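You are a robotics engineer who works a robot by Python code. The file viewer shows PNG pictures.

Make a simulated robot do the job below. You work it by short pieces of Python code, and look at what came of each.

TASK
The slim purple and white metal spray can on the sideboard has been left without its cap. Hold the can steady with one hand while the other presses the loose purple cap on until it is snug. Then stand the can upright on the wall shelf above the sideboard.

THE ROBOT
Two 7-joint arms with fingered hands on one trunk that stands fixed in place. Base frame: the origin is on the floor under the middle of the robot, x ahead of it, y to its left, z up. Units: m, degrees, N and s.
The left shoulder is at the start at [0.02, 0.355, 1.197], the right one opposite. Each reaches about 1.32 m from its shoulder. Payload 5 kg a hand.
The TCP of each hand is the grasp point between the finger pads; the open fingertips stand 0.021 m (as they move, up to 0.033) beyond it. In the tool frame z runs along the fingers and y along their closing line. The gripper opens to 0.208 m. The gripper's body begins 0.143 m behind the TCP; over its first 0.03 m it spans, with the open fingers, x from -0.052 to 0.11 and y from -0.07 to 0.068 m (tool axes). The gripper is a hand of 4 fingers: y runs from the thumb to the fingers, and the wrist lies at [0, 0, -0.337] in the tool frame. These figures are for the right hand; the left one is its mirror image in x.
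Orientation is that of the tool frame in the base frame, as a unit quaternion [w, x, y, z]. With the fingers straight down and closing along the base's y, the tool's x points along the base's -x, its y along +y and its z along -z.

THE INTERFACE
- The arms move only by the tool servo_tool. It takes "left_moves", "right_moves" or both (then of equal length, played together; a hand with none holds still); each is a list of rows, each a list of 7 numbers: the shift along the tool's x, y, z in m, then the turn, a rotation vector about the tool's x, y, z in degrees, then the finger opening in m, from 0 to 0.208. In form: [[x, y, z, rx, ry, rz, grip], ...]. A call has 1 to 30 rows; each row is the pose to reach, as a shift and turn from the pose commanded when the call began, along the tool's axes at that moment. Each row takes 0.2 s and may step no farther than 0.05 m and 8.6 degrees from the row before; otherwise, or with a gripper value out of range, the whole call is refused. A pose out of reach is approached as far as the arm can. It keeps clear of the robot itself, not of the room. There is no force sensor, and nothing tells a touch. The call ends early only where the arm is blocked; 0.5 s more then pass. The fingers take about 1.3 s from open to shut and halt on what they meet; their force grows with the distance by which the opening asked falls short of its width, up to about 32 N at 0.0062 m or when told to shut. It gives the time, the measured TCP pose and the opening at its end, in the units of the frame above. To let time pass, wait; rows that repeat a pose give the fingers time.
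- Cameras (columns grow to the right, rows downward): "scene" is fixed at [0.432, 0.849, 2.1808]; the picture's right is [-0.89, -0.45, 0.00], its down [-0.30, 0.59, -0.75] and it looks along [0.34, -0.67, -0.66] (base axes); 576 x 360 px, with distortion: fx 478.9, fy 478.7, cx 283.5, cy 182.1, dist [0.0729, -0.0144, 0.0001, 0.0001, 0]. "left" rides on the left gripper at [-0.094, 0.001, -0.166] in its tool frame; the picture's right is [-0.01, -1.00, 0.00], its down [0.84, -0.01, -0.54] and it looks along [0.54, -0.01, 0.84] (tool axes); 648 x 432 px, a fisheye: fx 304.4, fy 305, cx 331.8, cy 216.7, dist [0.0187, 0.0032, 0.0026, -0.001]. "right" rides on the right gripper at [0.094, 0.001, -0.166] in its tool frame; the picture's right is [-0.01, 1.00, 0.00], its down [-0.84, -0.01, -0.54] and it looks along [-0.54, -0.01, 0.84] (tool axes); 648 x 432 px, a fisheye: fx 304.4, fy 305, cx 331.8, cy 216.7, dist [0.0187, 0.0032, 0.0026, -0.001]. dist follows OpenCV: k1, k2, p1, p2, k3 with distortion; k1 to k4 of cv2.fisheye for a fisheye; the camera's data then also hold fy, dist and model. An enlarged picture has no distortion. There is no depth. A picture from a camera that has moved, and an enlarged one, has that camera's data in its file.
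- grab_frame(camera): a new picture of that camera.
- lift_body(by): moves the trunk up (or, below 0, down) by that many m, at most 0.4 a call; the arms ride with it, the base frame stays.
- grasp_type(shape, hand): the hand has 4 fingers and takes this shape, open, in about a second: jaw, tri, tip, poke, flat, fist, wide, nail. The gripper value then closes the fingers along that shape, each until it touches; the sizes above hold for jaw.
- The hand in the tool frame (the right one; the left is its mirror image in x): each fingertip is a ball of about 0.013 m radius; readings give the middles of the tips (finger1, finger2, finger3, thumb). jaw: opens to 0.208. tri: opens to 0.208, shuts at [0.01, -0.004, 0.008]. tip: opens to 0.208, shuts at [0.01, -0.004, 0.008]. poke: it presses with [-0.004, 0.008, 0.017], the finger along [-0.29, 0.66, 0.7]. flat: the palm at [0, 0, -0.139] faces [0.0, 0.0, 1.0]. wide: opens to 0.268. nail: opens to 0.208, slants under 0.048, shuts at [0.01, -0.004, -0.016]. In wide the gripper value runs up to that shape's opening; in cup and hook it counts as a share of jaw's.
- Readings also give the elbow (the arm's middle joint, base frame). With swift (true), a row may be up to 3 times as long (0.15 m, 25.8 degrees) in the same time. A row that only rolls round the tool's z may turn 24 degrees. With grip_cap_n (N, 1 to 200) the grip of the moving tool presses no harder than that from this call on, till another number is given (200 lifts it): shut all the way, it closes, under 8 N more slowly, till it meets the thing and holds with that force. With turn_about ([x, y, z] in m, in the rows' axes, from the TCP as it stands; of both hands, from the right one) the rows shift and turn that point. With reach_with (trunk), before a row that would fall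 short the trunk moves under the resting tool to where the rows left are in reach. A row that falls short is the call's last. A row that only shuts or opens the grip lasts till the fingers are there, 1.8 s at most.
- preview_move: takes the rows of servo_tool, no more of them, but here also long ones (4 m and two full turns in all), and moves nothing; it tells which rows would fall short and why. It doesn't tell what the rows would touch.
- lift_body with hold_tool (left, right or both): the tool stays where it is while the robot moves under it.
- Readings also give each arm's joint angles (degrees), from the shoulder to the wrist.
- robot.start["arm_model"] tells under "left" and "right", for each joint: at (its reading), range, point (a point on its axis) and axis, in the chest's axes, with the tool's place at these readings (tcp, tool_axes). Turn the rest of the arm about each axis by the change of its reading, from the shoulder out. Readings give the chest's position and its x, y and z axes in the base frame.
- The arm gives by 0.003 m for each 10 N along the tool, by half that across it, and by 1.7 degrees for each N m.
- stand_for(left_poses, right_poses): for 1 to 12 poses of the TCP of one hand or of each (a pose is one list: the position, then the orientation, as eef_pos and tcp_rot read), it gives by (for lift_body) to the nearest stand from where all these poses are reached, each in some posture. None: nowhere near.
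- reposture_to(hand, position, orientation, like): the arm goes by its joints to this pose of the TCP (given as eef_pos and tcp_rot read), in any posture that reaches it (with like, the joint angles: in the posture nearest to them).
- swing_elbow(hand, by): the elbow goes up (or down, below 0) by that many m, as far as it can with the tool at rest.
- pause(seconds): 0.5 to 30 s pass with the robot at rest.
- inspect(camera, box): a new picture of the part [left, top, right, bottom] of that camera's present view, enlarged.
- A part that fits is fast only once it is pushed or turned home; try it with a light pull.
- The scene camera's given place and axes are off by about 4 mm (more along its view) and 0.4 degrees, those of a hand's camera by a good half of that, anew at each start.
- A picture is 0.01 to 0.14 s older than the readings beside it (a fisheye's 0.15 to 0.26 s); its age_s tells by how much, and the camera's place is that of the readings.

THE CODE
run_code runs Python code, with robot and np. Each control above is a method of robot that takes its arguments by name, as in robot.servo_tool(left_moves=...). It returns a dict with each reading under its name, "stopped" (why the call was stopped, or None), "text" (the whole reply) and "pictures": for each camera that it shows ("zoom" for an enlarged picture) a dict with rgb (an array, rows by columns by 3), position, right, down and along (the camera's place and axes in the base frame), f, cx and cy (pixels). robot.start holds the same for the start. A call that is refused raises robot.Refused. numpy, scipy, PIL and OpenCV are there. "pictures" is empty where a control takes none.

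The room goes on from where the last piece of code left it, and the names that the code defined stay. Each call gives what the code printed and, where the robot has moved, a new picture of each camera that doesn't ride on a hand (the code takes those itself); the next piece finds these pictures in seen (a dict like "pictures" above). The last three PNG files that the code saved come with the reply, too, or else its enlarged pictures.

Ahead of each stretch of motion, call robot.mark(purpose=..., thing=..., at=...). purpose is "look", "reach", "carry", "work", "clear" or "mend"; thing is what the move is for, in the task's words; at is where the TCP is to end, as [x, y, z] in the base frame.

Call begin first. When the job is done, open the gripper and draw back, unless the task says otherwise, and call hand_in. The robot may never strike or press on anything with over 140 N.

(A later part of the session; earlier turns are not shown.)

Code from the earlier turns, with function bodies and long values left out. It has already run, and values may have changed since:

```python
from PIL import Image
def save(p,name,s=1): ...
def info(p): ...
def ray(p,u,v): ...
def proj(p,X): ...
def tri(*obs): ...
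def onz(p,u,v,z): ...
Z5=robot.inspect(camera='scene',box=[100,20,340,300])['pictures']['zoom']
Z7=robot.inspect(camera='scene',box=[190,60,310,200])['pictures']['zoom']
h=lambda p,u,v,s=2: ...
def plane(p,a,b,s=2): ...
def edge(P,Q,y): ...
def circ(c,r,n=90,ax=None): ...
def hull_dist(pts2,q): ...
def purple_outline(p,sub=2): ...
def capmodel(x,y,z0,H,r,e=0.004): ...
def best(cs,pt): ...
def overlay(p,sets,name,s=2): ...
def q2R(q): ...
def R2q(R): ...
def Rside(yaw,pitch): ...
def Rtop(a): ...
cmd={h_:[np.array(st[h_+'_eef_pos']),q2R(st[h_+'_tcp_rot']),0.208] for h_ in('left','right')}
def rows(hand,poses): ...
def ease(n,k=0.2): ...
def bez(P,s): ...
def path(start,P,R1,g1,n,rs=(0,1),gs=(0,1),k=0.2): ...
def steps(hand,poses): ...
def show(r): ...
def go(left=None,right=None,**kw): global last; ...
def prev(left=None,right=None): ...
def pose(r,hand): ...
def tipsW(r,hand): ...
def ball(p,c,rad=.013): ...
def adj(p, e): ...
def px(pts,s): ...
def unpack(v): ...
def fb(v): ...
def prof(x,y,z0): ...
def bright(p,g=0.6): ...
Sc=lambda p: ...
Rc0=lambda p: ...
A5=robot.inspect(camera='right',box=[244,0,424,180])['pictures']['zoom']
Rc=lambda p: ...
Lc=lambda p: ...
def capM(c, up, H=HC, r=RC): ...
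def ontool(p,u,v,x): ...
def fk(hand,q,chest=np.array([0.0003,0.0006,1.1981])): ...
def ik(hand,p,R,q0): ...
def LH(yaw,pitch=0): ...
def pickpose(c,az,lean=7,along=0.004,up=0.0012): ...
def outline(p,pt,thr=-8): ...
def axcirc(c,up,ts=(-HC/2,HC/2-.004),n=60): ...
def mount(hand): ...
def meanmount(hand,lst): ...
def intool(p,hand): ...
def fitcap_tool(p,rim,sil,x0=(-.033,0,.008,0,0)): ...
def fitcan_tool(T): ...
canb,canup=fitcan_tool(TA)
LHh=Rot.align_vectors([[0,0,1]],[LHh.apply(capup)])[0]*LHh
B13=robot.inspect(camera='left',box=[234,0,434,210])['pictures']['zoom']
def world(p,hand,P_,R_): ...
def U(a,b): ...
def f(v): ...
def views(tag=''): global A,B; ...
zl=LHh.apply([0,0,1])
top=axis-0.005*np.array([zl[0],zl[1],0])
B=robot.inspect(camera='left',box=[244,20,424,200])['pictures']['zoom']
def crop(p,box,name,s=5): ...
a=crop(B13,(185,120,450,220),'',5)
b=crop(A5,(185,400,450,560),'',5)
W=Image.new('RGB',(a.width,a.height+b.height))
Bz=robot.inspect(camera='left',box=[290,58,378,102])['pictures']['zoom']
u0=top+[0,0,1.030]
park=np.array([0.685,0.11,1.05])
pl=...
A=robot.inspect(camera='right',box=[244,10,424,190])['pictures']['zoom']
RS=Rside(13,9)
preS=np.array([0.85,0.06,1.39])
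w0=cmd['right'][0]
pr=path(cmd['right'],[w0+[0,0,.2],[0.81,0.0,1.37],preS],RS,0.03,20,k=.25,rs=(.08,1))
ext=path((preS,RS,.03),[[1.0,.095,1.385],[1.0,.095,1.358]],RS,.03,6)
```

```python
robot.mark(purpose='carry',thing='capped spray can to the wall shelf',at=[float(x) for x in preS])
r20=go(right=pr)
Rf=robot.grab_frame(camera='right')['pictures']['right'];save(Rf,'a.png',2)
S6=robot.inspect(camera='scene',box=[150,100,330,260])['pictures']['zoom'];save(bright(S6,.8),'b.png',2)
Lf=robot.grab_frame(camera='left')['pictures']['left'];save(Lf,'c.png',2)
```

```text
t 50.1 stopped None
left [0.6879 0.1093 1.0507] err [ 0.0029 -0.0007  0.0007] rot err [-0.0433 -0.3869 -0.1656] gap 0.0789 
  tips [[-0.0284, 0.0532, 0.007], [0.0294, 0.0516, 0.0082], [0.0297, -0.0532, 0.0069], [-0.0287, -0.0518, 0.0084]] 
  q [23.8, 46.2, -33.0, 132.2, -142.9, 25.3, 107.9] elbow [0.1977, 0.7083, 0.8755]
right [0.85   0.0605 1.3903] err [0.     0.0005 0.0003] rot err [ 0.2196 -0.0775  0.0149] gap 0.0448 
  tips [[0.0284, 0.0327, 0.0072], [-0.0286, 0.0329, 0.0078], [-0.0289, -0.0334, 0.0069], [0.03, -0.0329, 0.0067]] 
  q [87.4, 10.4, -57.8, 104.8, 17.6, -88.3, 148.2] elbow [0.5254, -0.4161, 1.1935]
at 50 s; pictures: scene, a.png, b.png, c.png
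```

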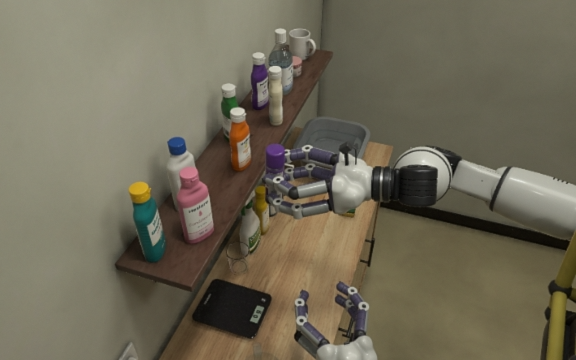

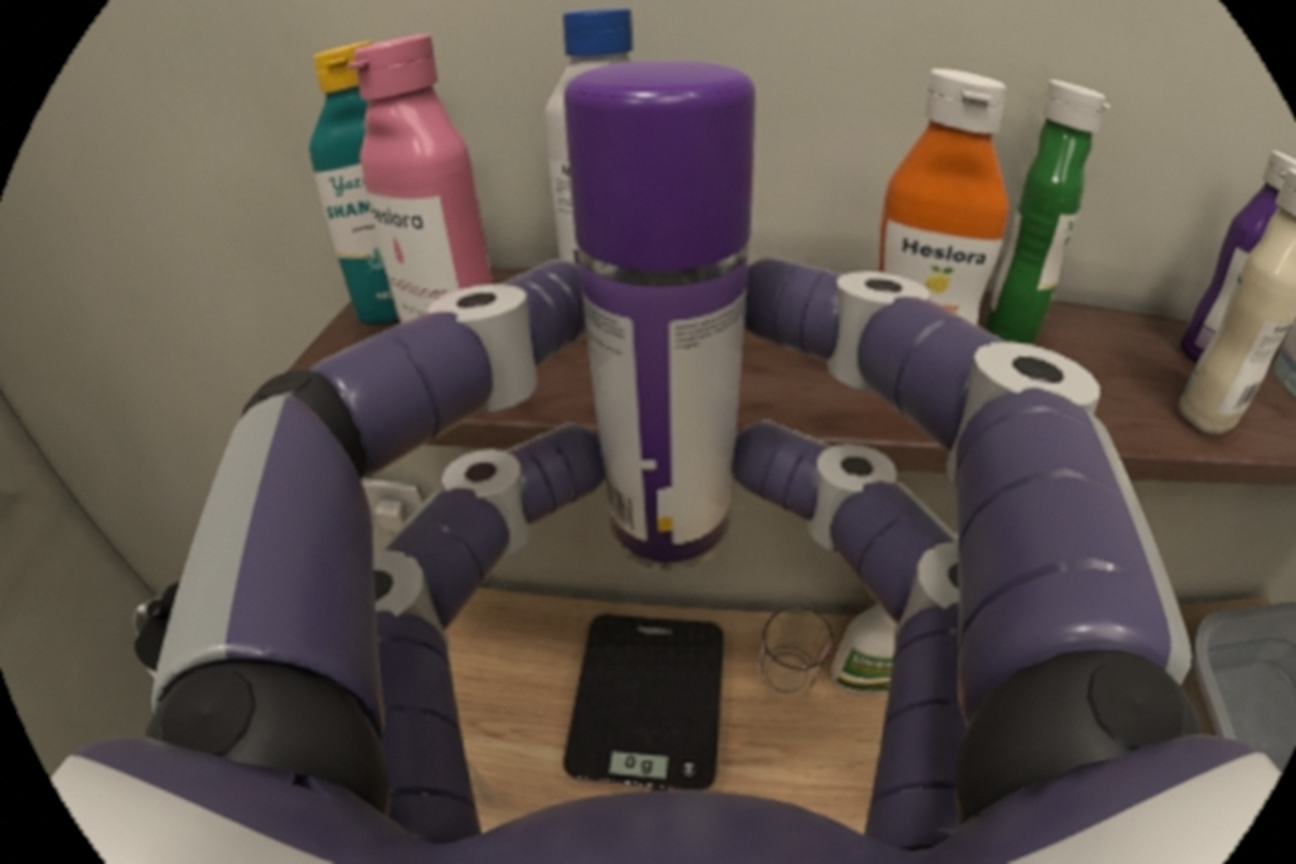

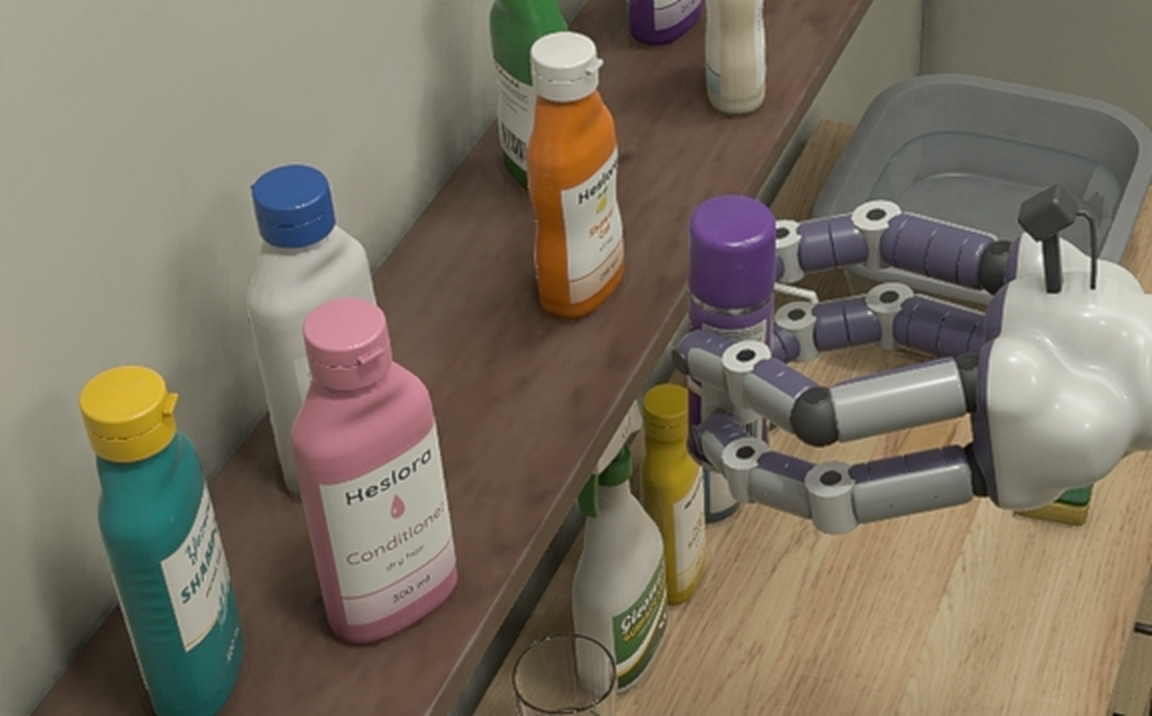

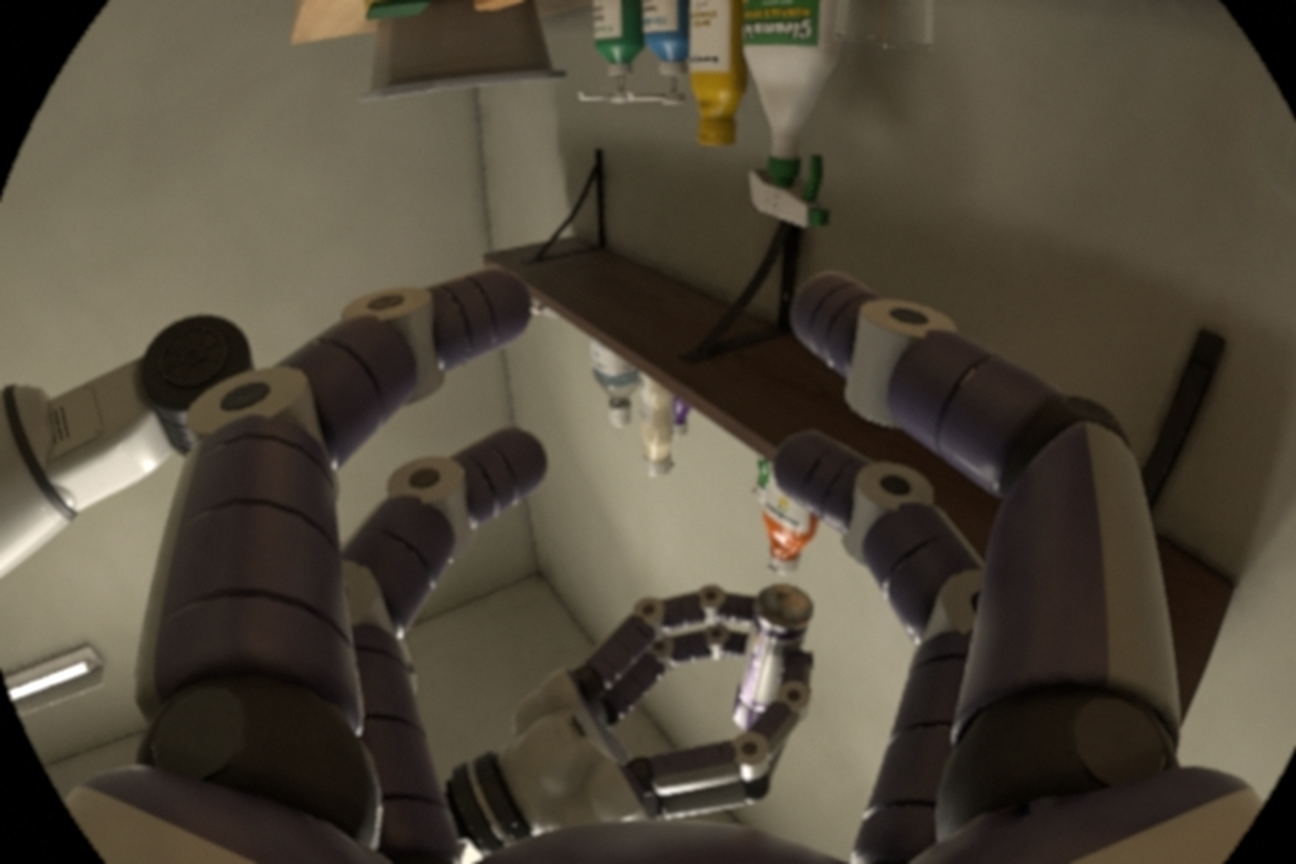

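```python
A12=robot.inspect(camera='right',box=[190,0,530,250])['pictures']['zoom']
B14=robot.inspect(camera='left',box=[250,130,420,260])['pictures']['zoom']
WA=world(A12,'right',*cmd['right'][:2]);WB=world(B14,'left',cmd['left'][0]+[.001,0,.0005],cmd['left'][1])
line=np.array([[0.9205+(0.3-y)*0.1205,y,1.2885] for y in np.linspace(-.7,.36,80)])
overlay(bright(WA,.7),[line],'a.png',2);overlay(bright(WB,.6),[line],'b.png',2)
ctop=cmd['right'][0]+RS.apply(canb+canup*0.1657)
print('cap top',ctop,(proj(Sc(S6),ctop)+.5)*2)
```

```text
cap top [0.8538 0.061  1.4871] [[731.6288 221.0387]]
at 50 s; pictures: a.png, b.png
```

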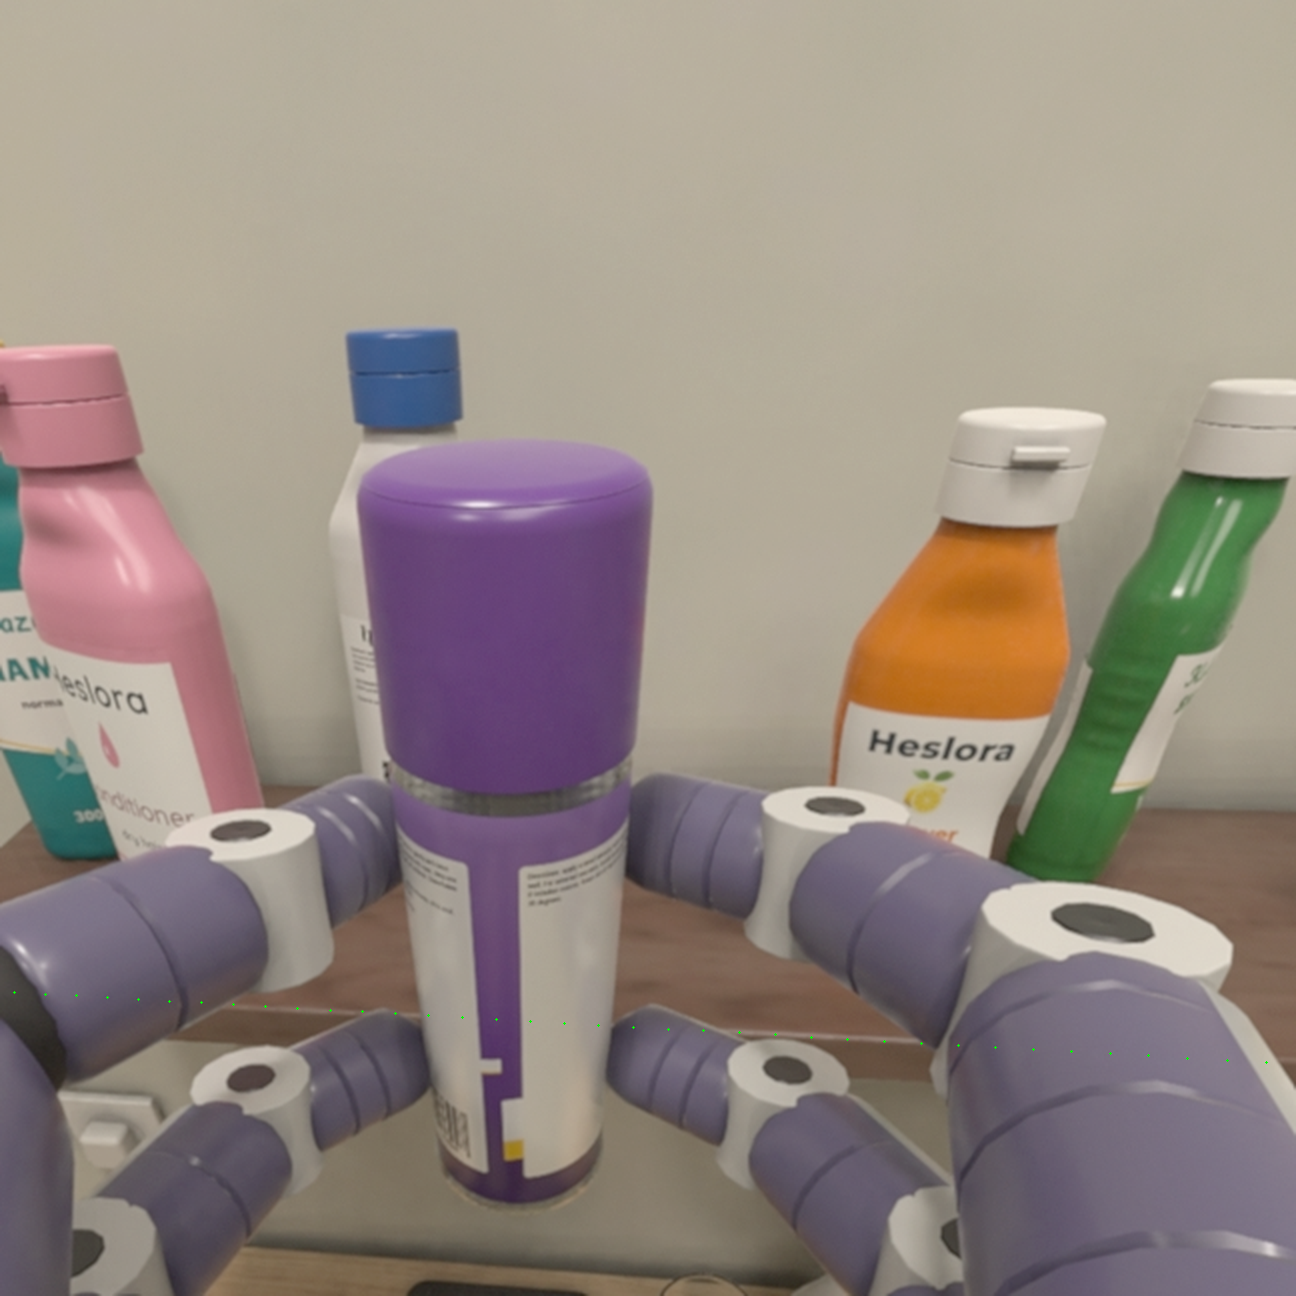

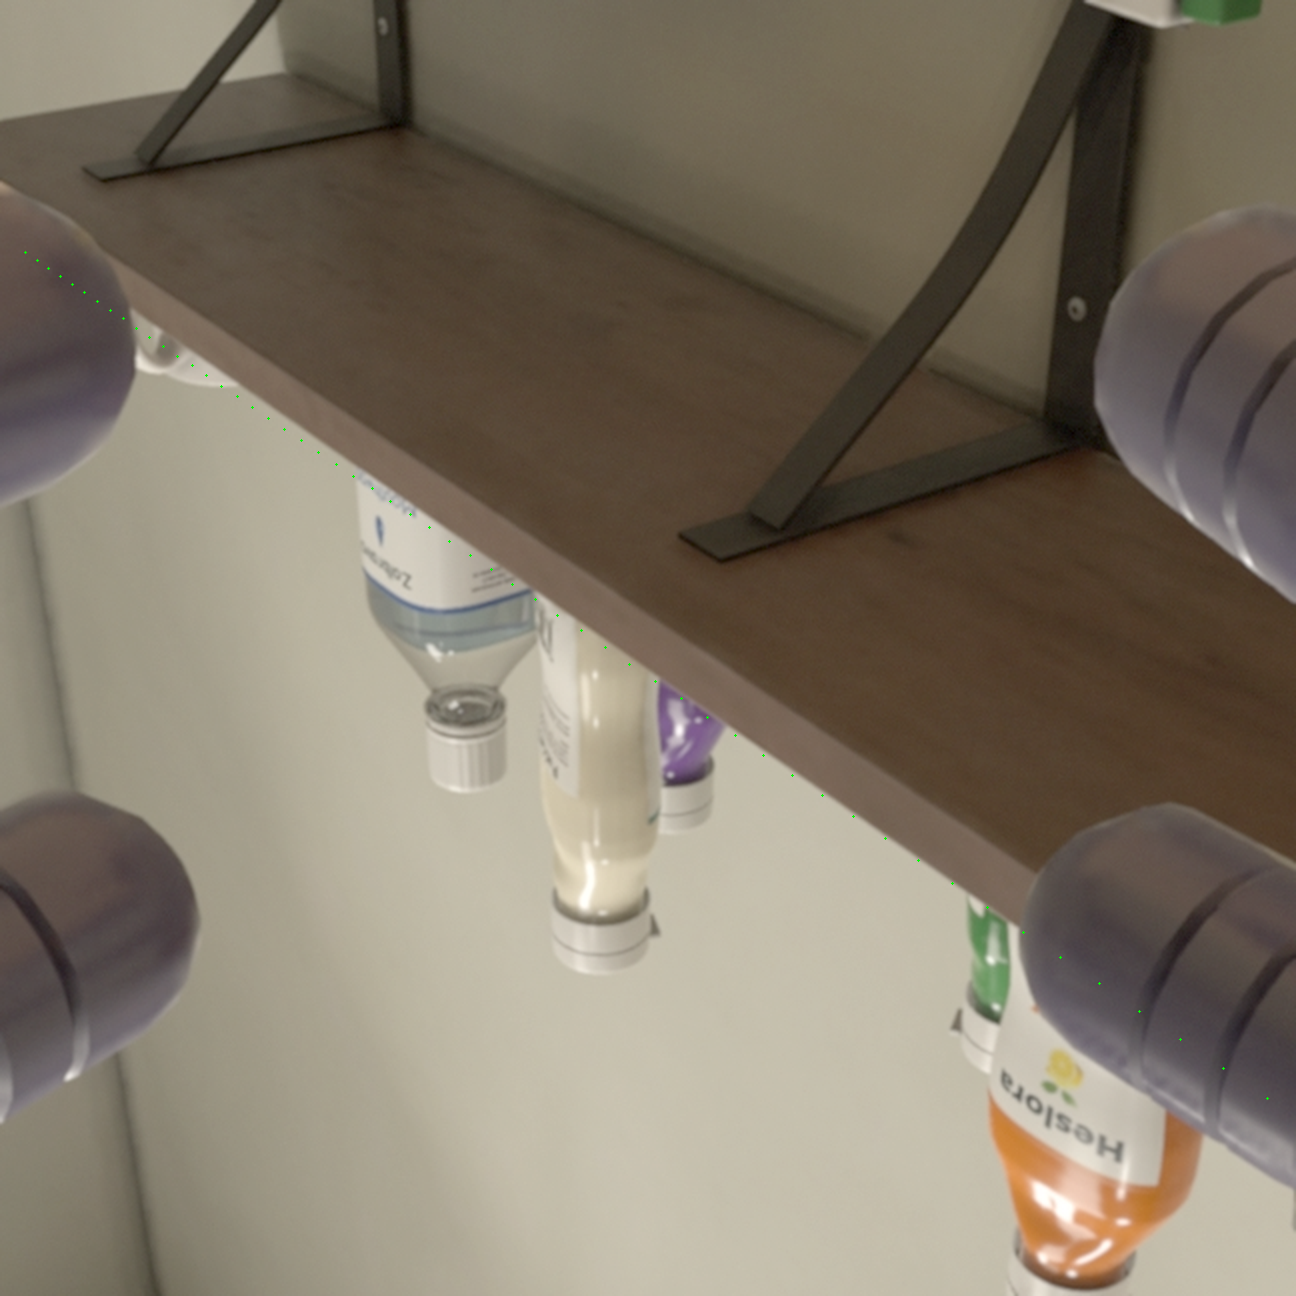

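```python
PA=plane(WA,(240,1005),(900,1042));PB=plane(WB,(240,386),(1015,921));PS=plane(Sc(Z5),(503,678),(863,82))
print('A-B',edge(PA,PB,0.09),edge(PA,PB,-0.1));print('A-S',edge(PA,PS,0.09),edge(PA,PS,-.1));print('B-S',edge(PB,PS,.09))
print('lemon',tri(h(WA,926,797),h(Sc(Z7),556,437),h(WB,1064,1068)))
print('pink drop',tri(h(WA,109,750),h(Sc(S6),398,508)))
print('pink top',tri(h(WA,55,353),h(Sc(S6),345,320)));print('orange top',tri(h(WA,1032,418),h(Sc(S6),563,49)));print('blue top',tri(h(WA,402,333),h(Sc(S6),292,186)))
zs=1.287
for n_,q in dict(pink_r=(457,585),pink_front=(420,625),orange_near=(565,319),orange_l=(540,300),orange_r=(623,280),white=(295,490)).items():print(n_,onz(Sc(S6),*px(q,2),zs))
```

```text
A-B [0.9458 0.09   1.2882] [ 0.9697 -0.1     1.2874]
A-S [0.9455 0.09   1.2886] [ 0.9693 -0.1     1.2877]
B-S [0.9457 0.09   1.2881]
lemon (array([ 1.0072, -0.0548,  1.3665]), [0.001, 0.0009, 0.0006])
pink drop (array([0.959 , 0.2365, 1.3828]), [0.0011, 0.0011])
pink top (array([0.9814, 0.2264, 1.4949]), [0.0011, 0.0011])
orange top (array([ 1.0258, -0.0537,  1.4756]), [0.0005, 0.0005])
blue top (array([1.07  , 0.1488, 1.4951]), [0.0012, 0.0012])
pink_r [0.9599 0.1976 1.287 ]
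pink_front [0.9619 0.2318 1.287 ]
orange_near [ 1.0236 -0.028   1.287 ]
orange_l [ 1.0479 -0.0371  1.287 ]
orange_r [ 1.0098 -0.0788  1.287 ]
white [1.0864 0.1763 1.287 ]
at 50 s; pictures: none, as the robot has not moved
```

```python
place=np.array([1.003,0.083,1.288])-RS.apply(canb)+[0,0,-0.0012]
pr=path(cmd['right'],[[0.97,0.078,1.392],place+[0,0,.036],place+[0,0,.006]],RS,0.03,10,k=.35)+[(place+[0,0,.003],RS,.03),(place,RS,.03)]
print(place,steps('right',pr))
robot.mark(purpose='carry',thing='capped spray can to the wall shelf',at=[float(x) for x in place])
r21=go(right=pr)
A13=robot.inspect(camera='right',box=[254,180,414,320])['pictures']['zoom'];save(bright(A13,.7),'a.png',1.5)
S7=robot.inspect(camera='scene',box=[170,130,290,230])['pictures']['zoom'];save(bright(S7,.8),'b.png',2)
```

```text
[0.9982 0.0817 1.3554] (np.float64(0.023350497617124003), np.float64(6.4605016967227685e-15))
t 53.0 stopped None
left [0.6878 0.1093 1.0507] err [ 0.0028 -0.0007  0.0007] rot err [-0.0194 -0.132  -0.0573] gap 0.0789 
  tips [[-0.0284, 0.0532, 0.007], [0.0294, 0.0516, 0.0082], [0.0297, -0.0532, 0.0069], [-0.0287, -0.0518, 0.0084]] 
  q [23.9, 46.1, -32.9, 132.3, -142.7, 25.5, 107.8] elbow [0.1948, 0.709, 0.8729]
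right [0.9972 0.0819 1.3603] err [-0.001   0.0002  0.0049] rot err [ 0.2505 -0.2366  0.1768] gap 0.0448 
  tips [[0.0284, 0.0327, 0.0072], [-0.0286, 0.0329, 0.0078], [-0.0289, -0.0334, 0.0069], [0.03, -0.0329, 0.0067]] 
  q [86.6, 6.7, -59.8, 84.5, 15.3, -70.6, 145.0] elbow [0.5306, -0.3854, 1.1833]
at 53 s; pictures: scene, a.png, b.png
```

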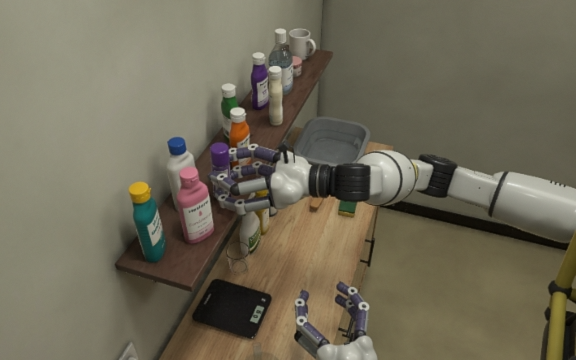

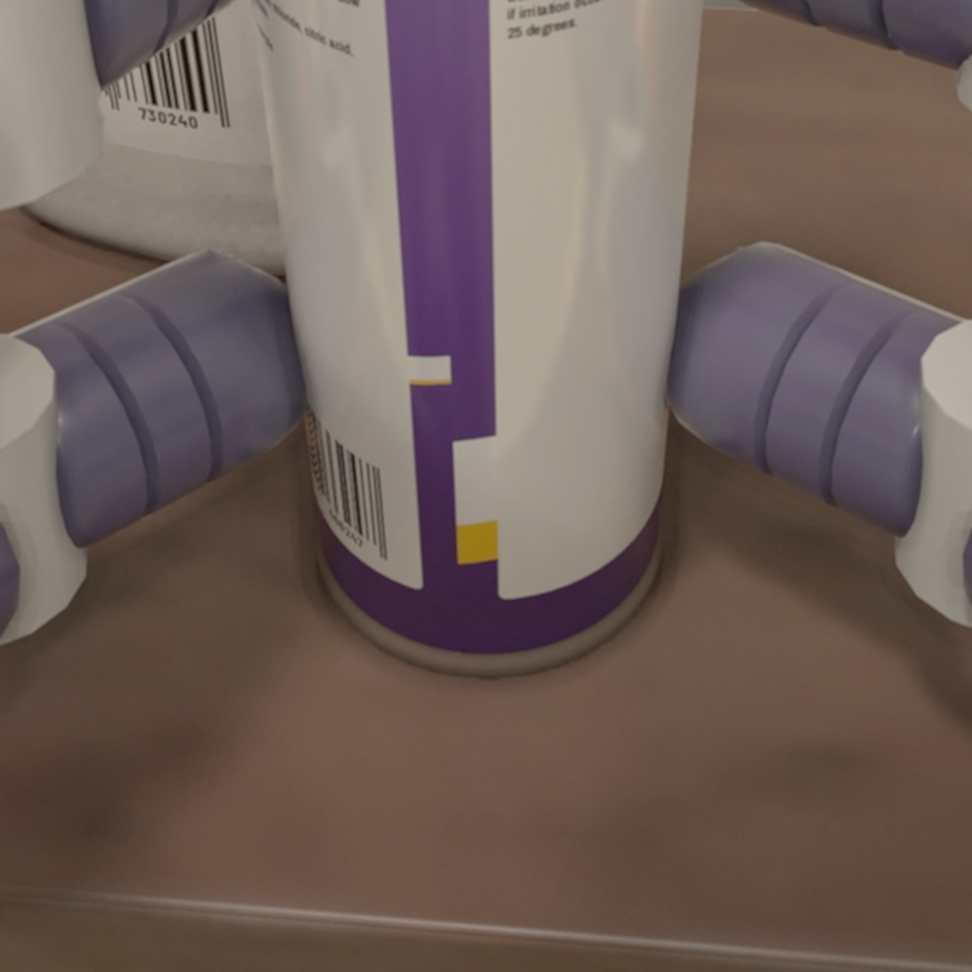

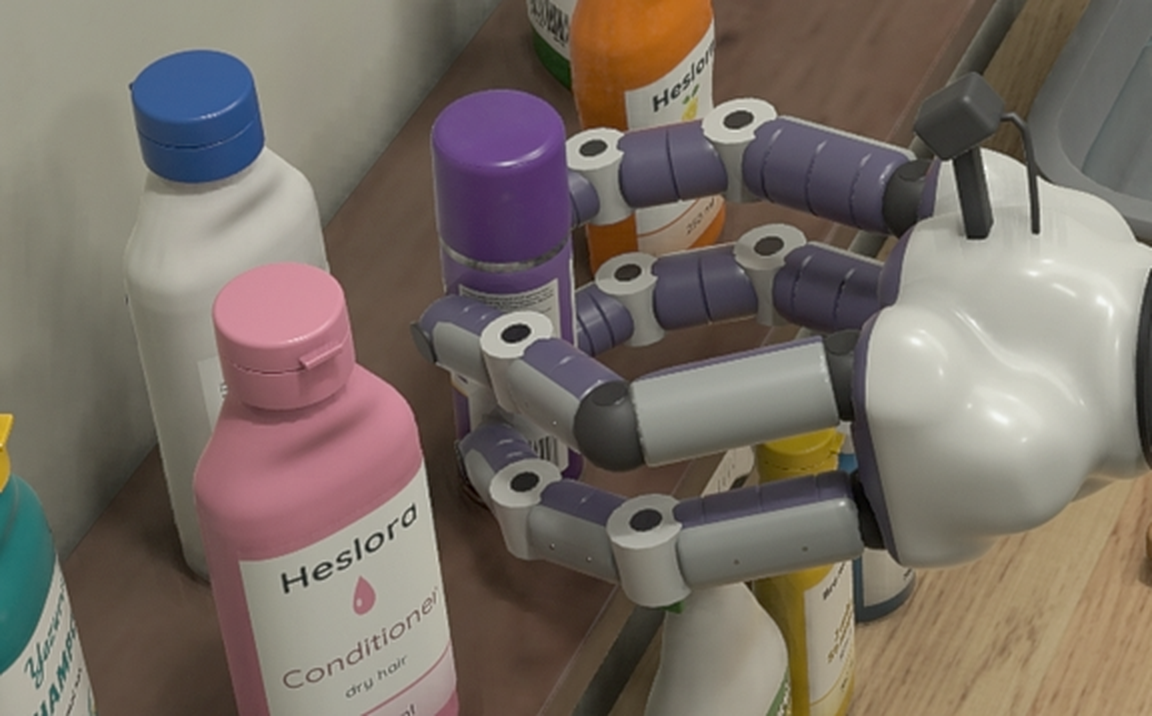

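```python
p1=place+[0,0,0.004]
back=-np.array([np.cos(np.radians(13)),np.sin(np.radians(13)),0])
end=p1+0.20*back+[0,0,0.01]
pr=[(p1,RS,.036),(p1,RS,.048),(p1,RS,.060),(p1,RS,.069)]+path((p1,RS,.069),[p1+0.08*back,end],RS,0.10,10,k=.4,gs=(.45,1))
robot.mark(purpose='clear',thing='capped spray can on the wall shelf',at=[float(x) for x in end])
r22=go(right=pr)
Rf=robot.grab_frame(camera='right')['pictures']['right'];save(Rf,'a.png',2)
S8=robot.inspect(camera='scene',box=[100,20,340,300])['pictures']['zoom'];save(S8,'b.png',2)
A14=robot.inspect(camera='right',box=[264,40,404,190])['pictures']['zoom'];save(bright(A14,.8),'c.png',1.5)
```

```text
t 57.0 stopped None
left [0.6875 0.1093 1.051 ] err [ 0.0025 -0.0007  0.001 ] rot err [-0.0511 -0.2053 -0.2388] gap 0.0789 
  tips [[-0.0284, 0.0532, 0.007], [0.0294, 0.0516, 0.0082], [0.0297, -0.0532, 0.0069], [-0.0287, -0.0518, 0.0084]] 
  q [23.8, 46.2, -33.0, 132.1, -142.8, 25.2, 107.8] elbow [0.196, 0.7088, 0.8736]
right [0.8043 0.0349 1.3695] err [ 0.001  -0.0019  0.0001] rot err [ 0.2505 -0.2366  0.1768] gap 0.099 
  tips [[0.0301, 0.0621, 0.0081], [-0.0284, 0.0615, 0.0072], [-0.0291, -0.0614, 0.0091], [0.0303, -0.0623, 0.0085]] 
  q [85.6, 13.5, -57.7, 113.6, 17.6, -92.8, 150.0] elbow [0.5232, -0.4468, 1.1775]
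at 57 s; pictures: scene, a.png, b.png, c.png
```

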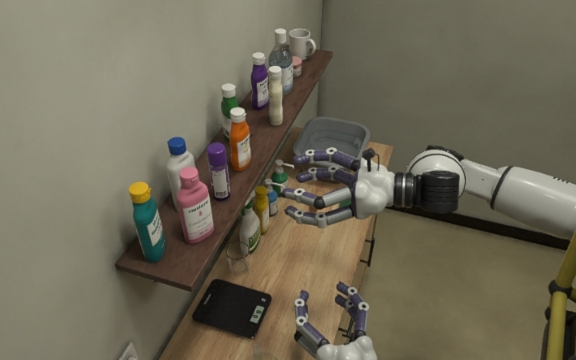

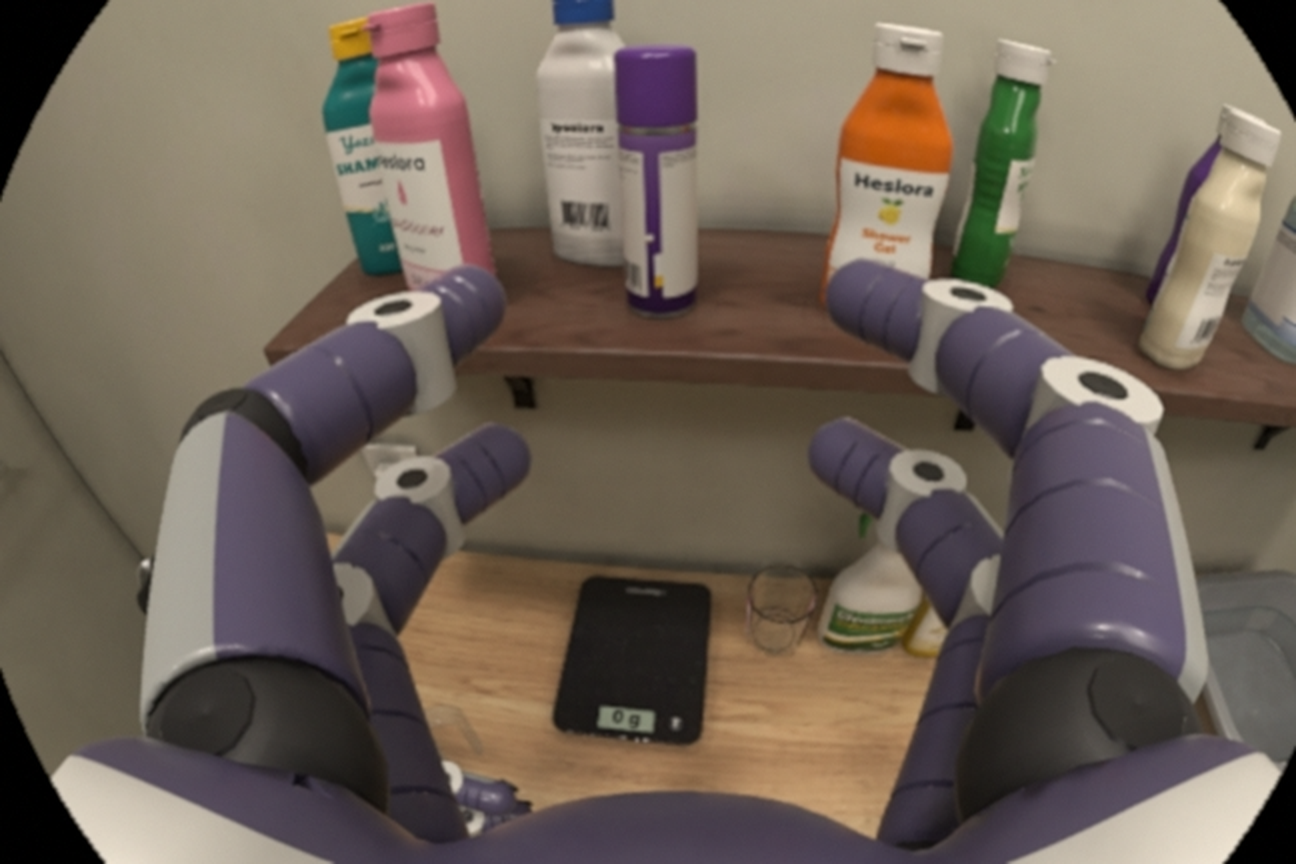

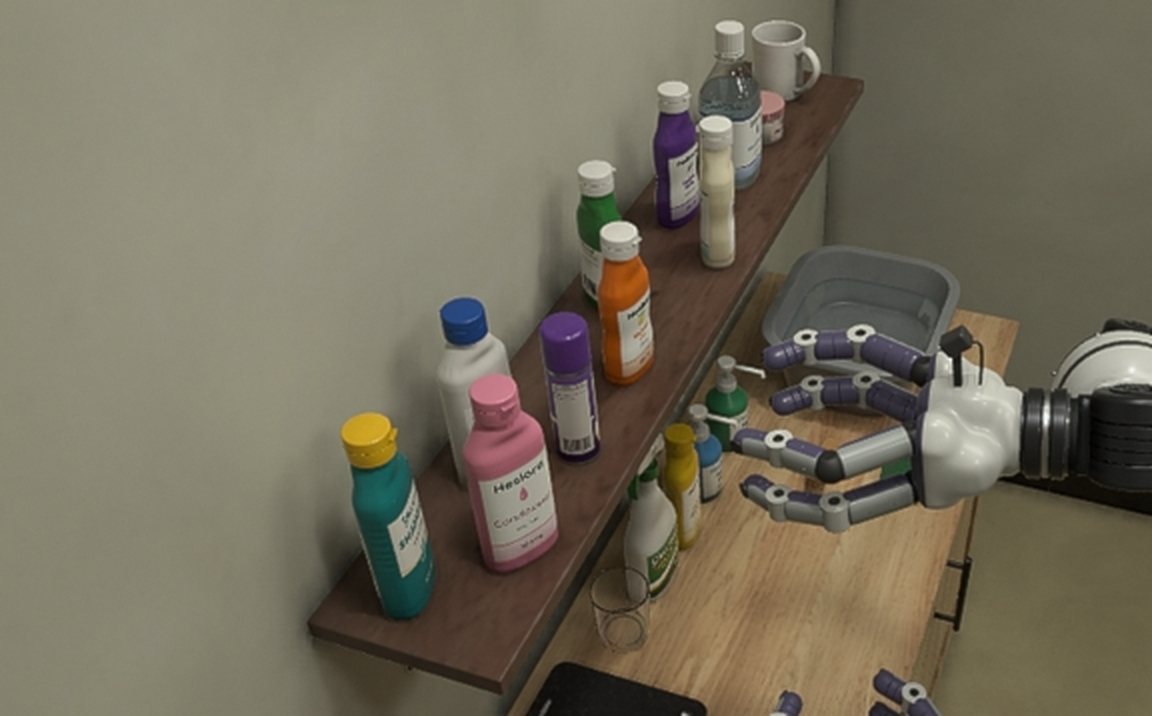

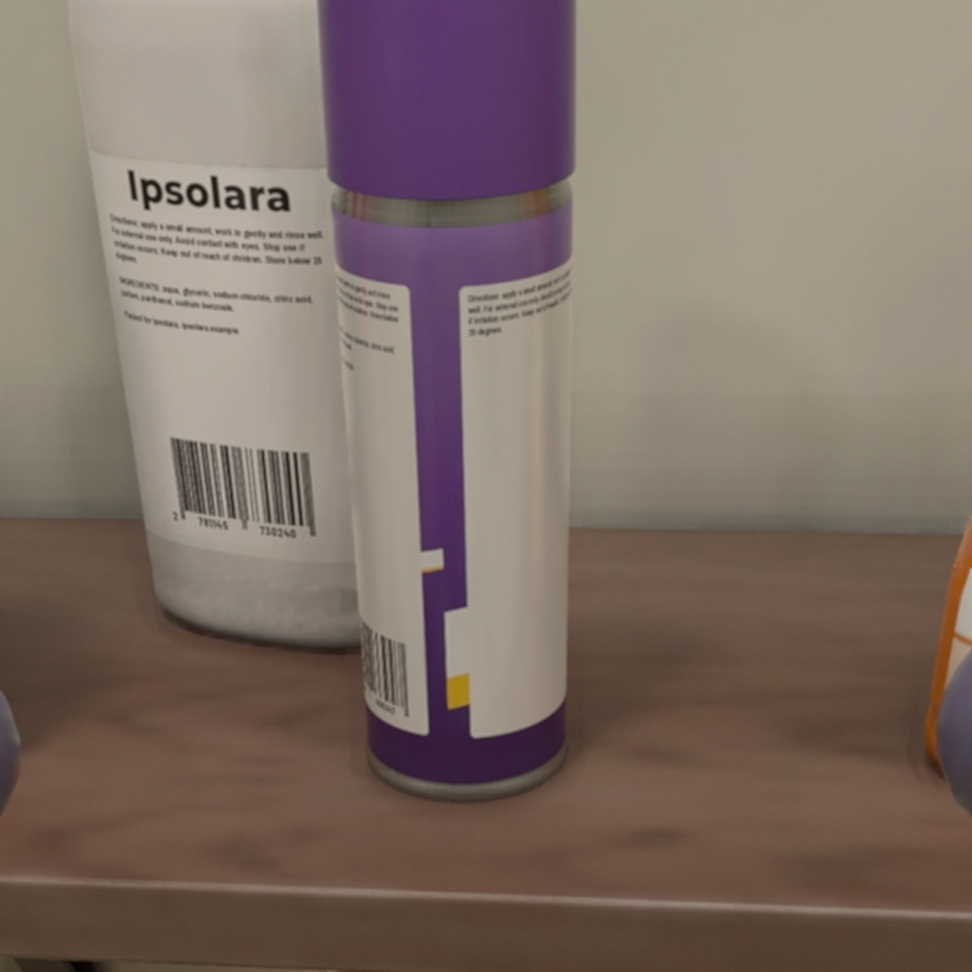

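Request:
hand_in()

```text
Handed in.
```

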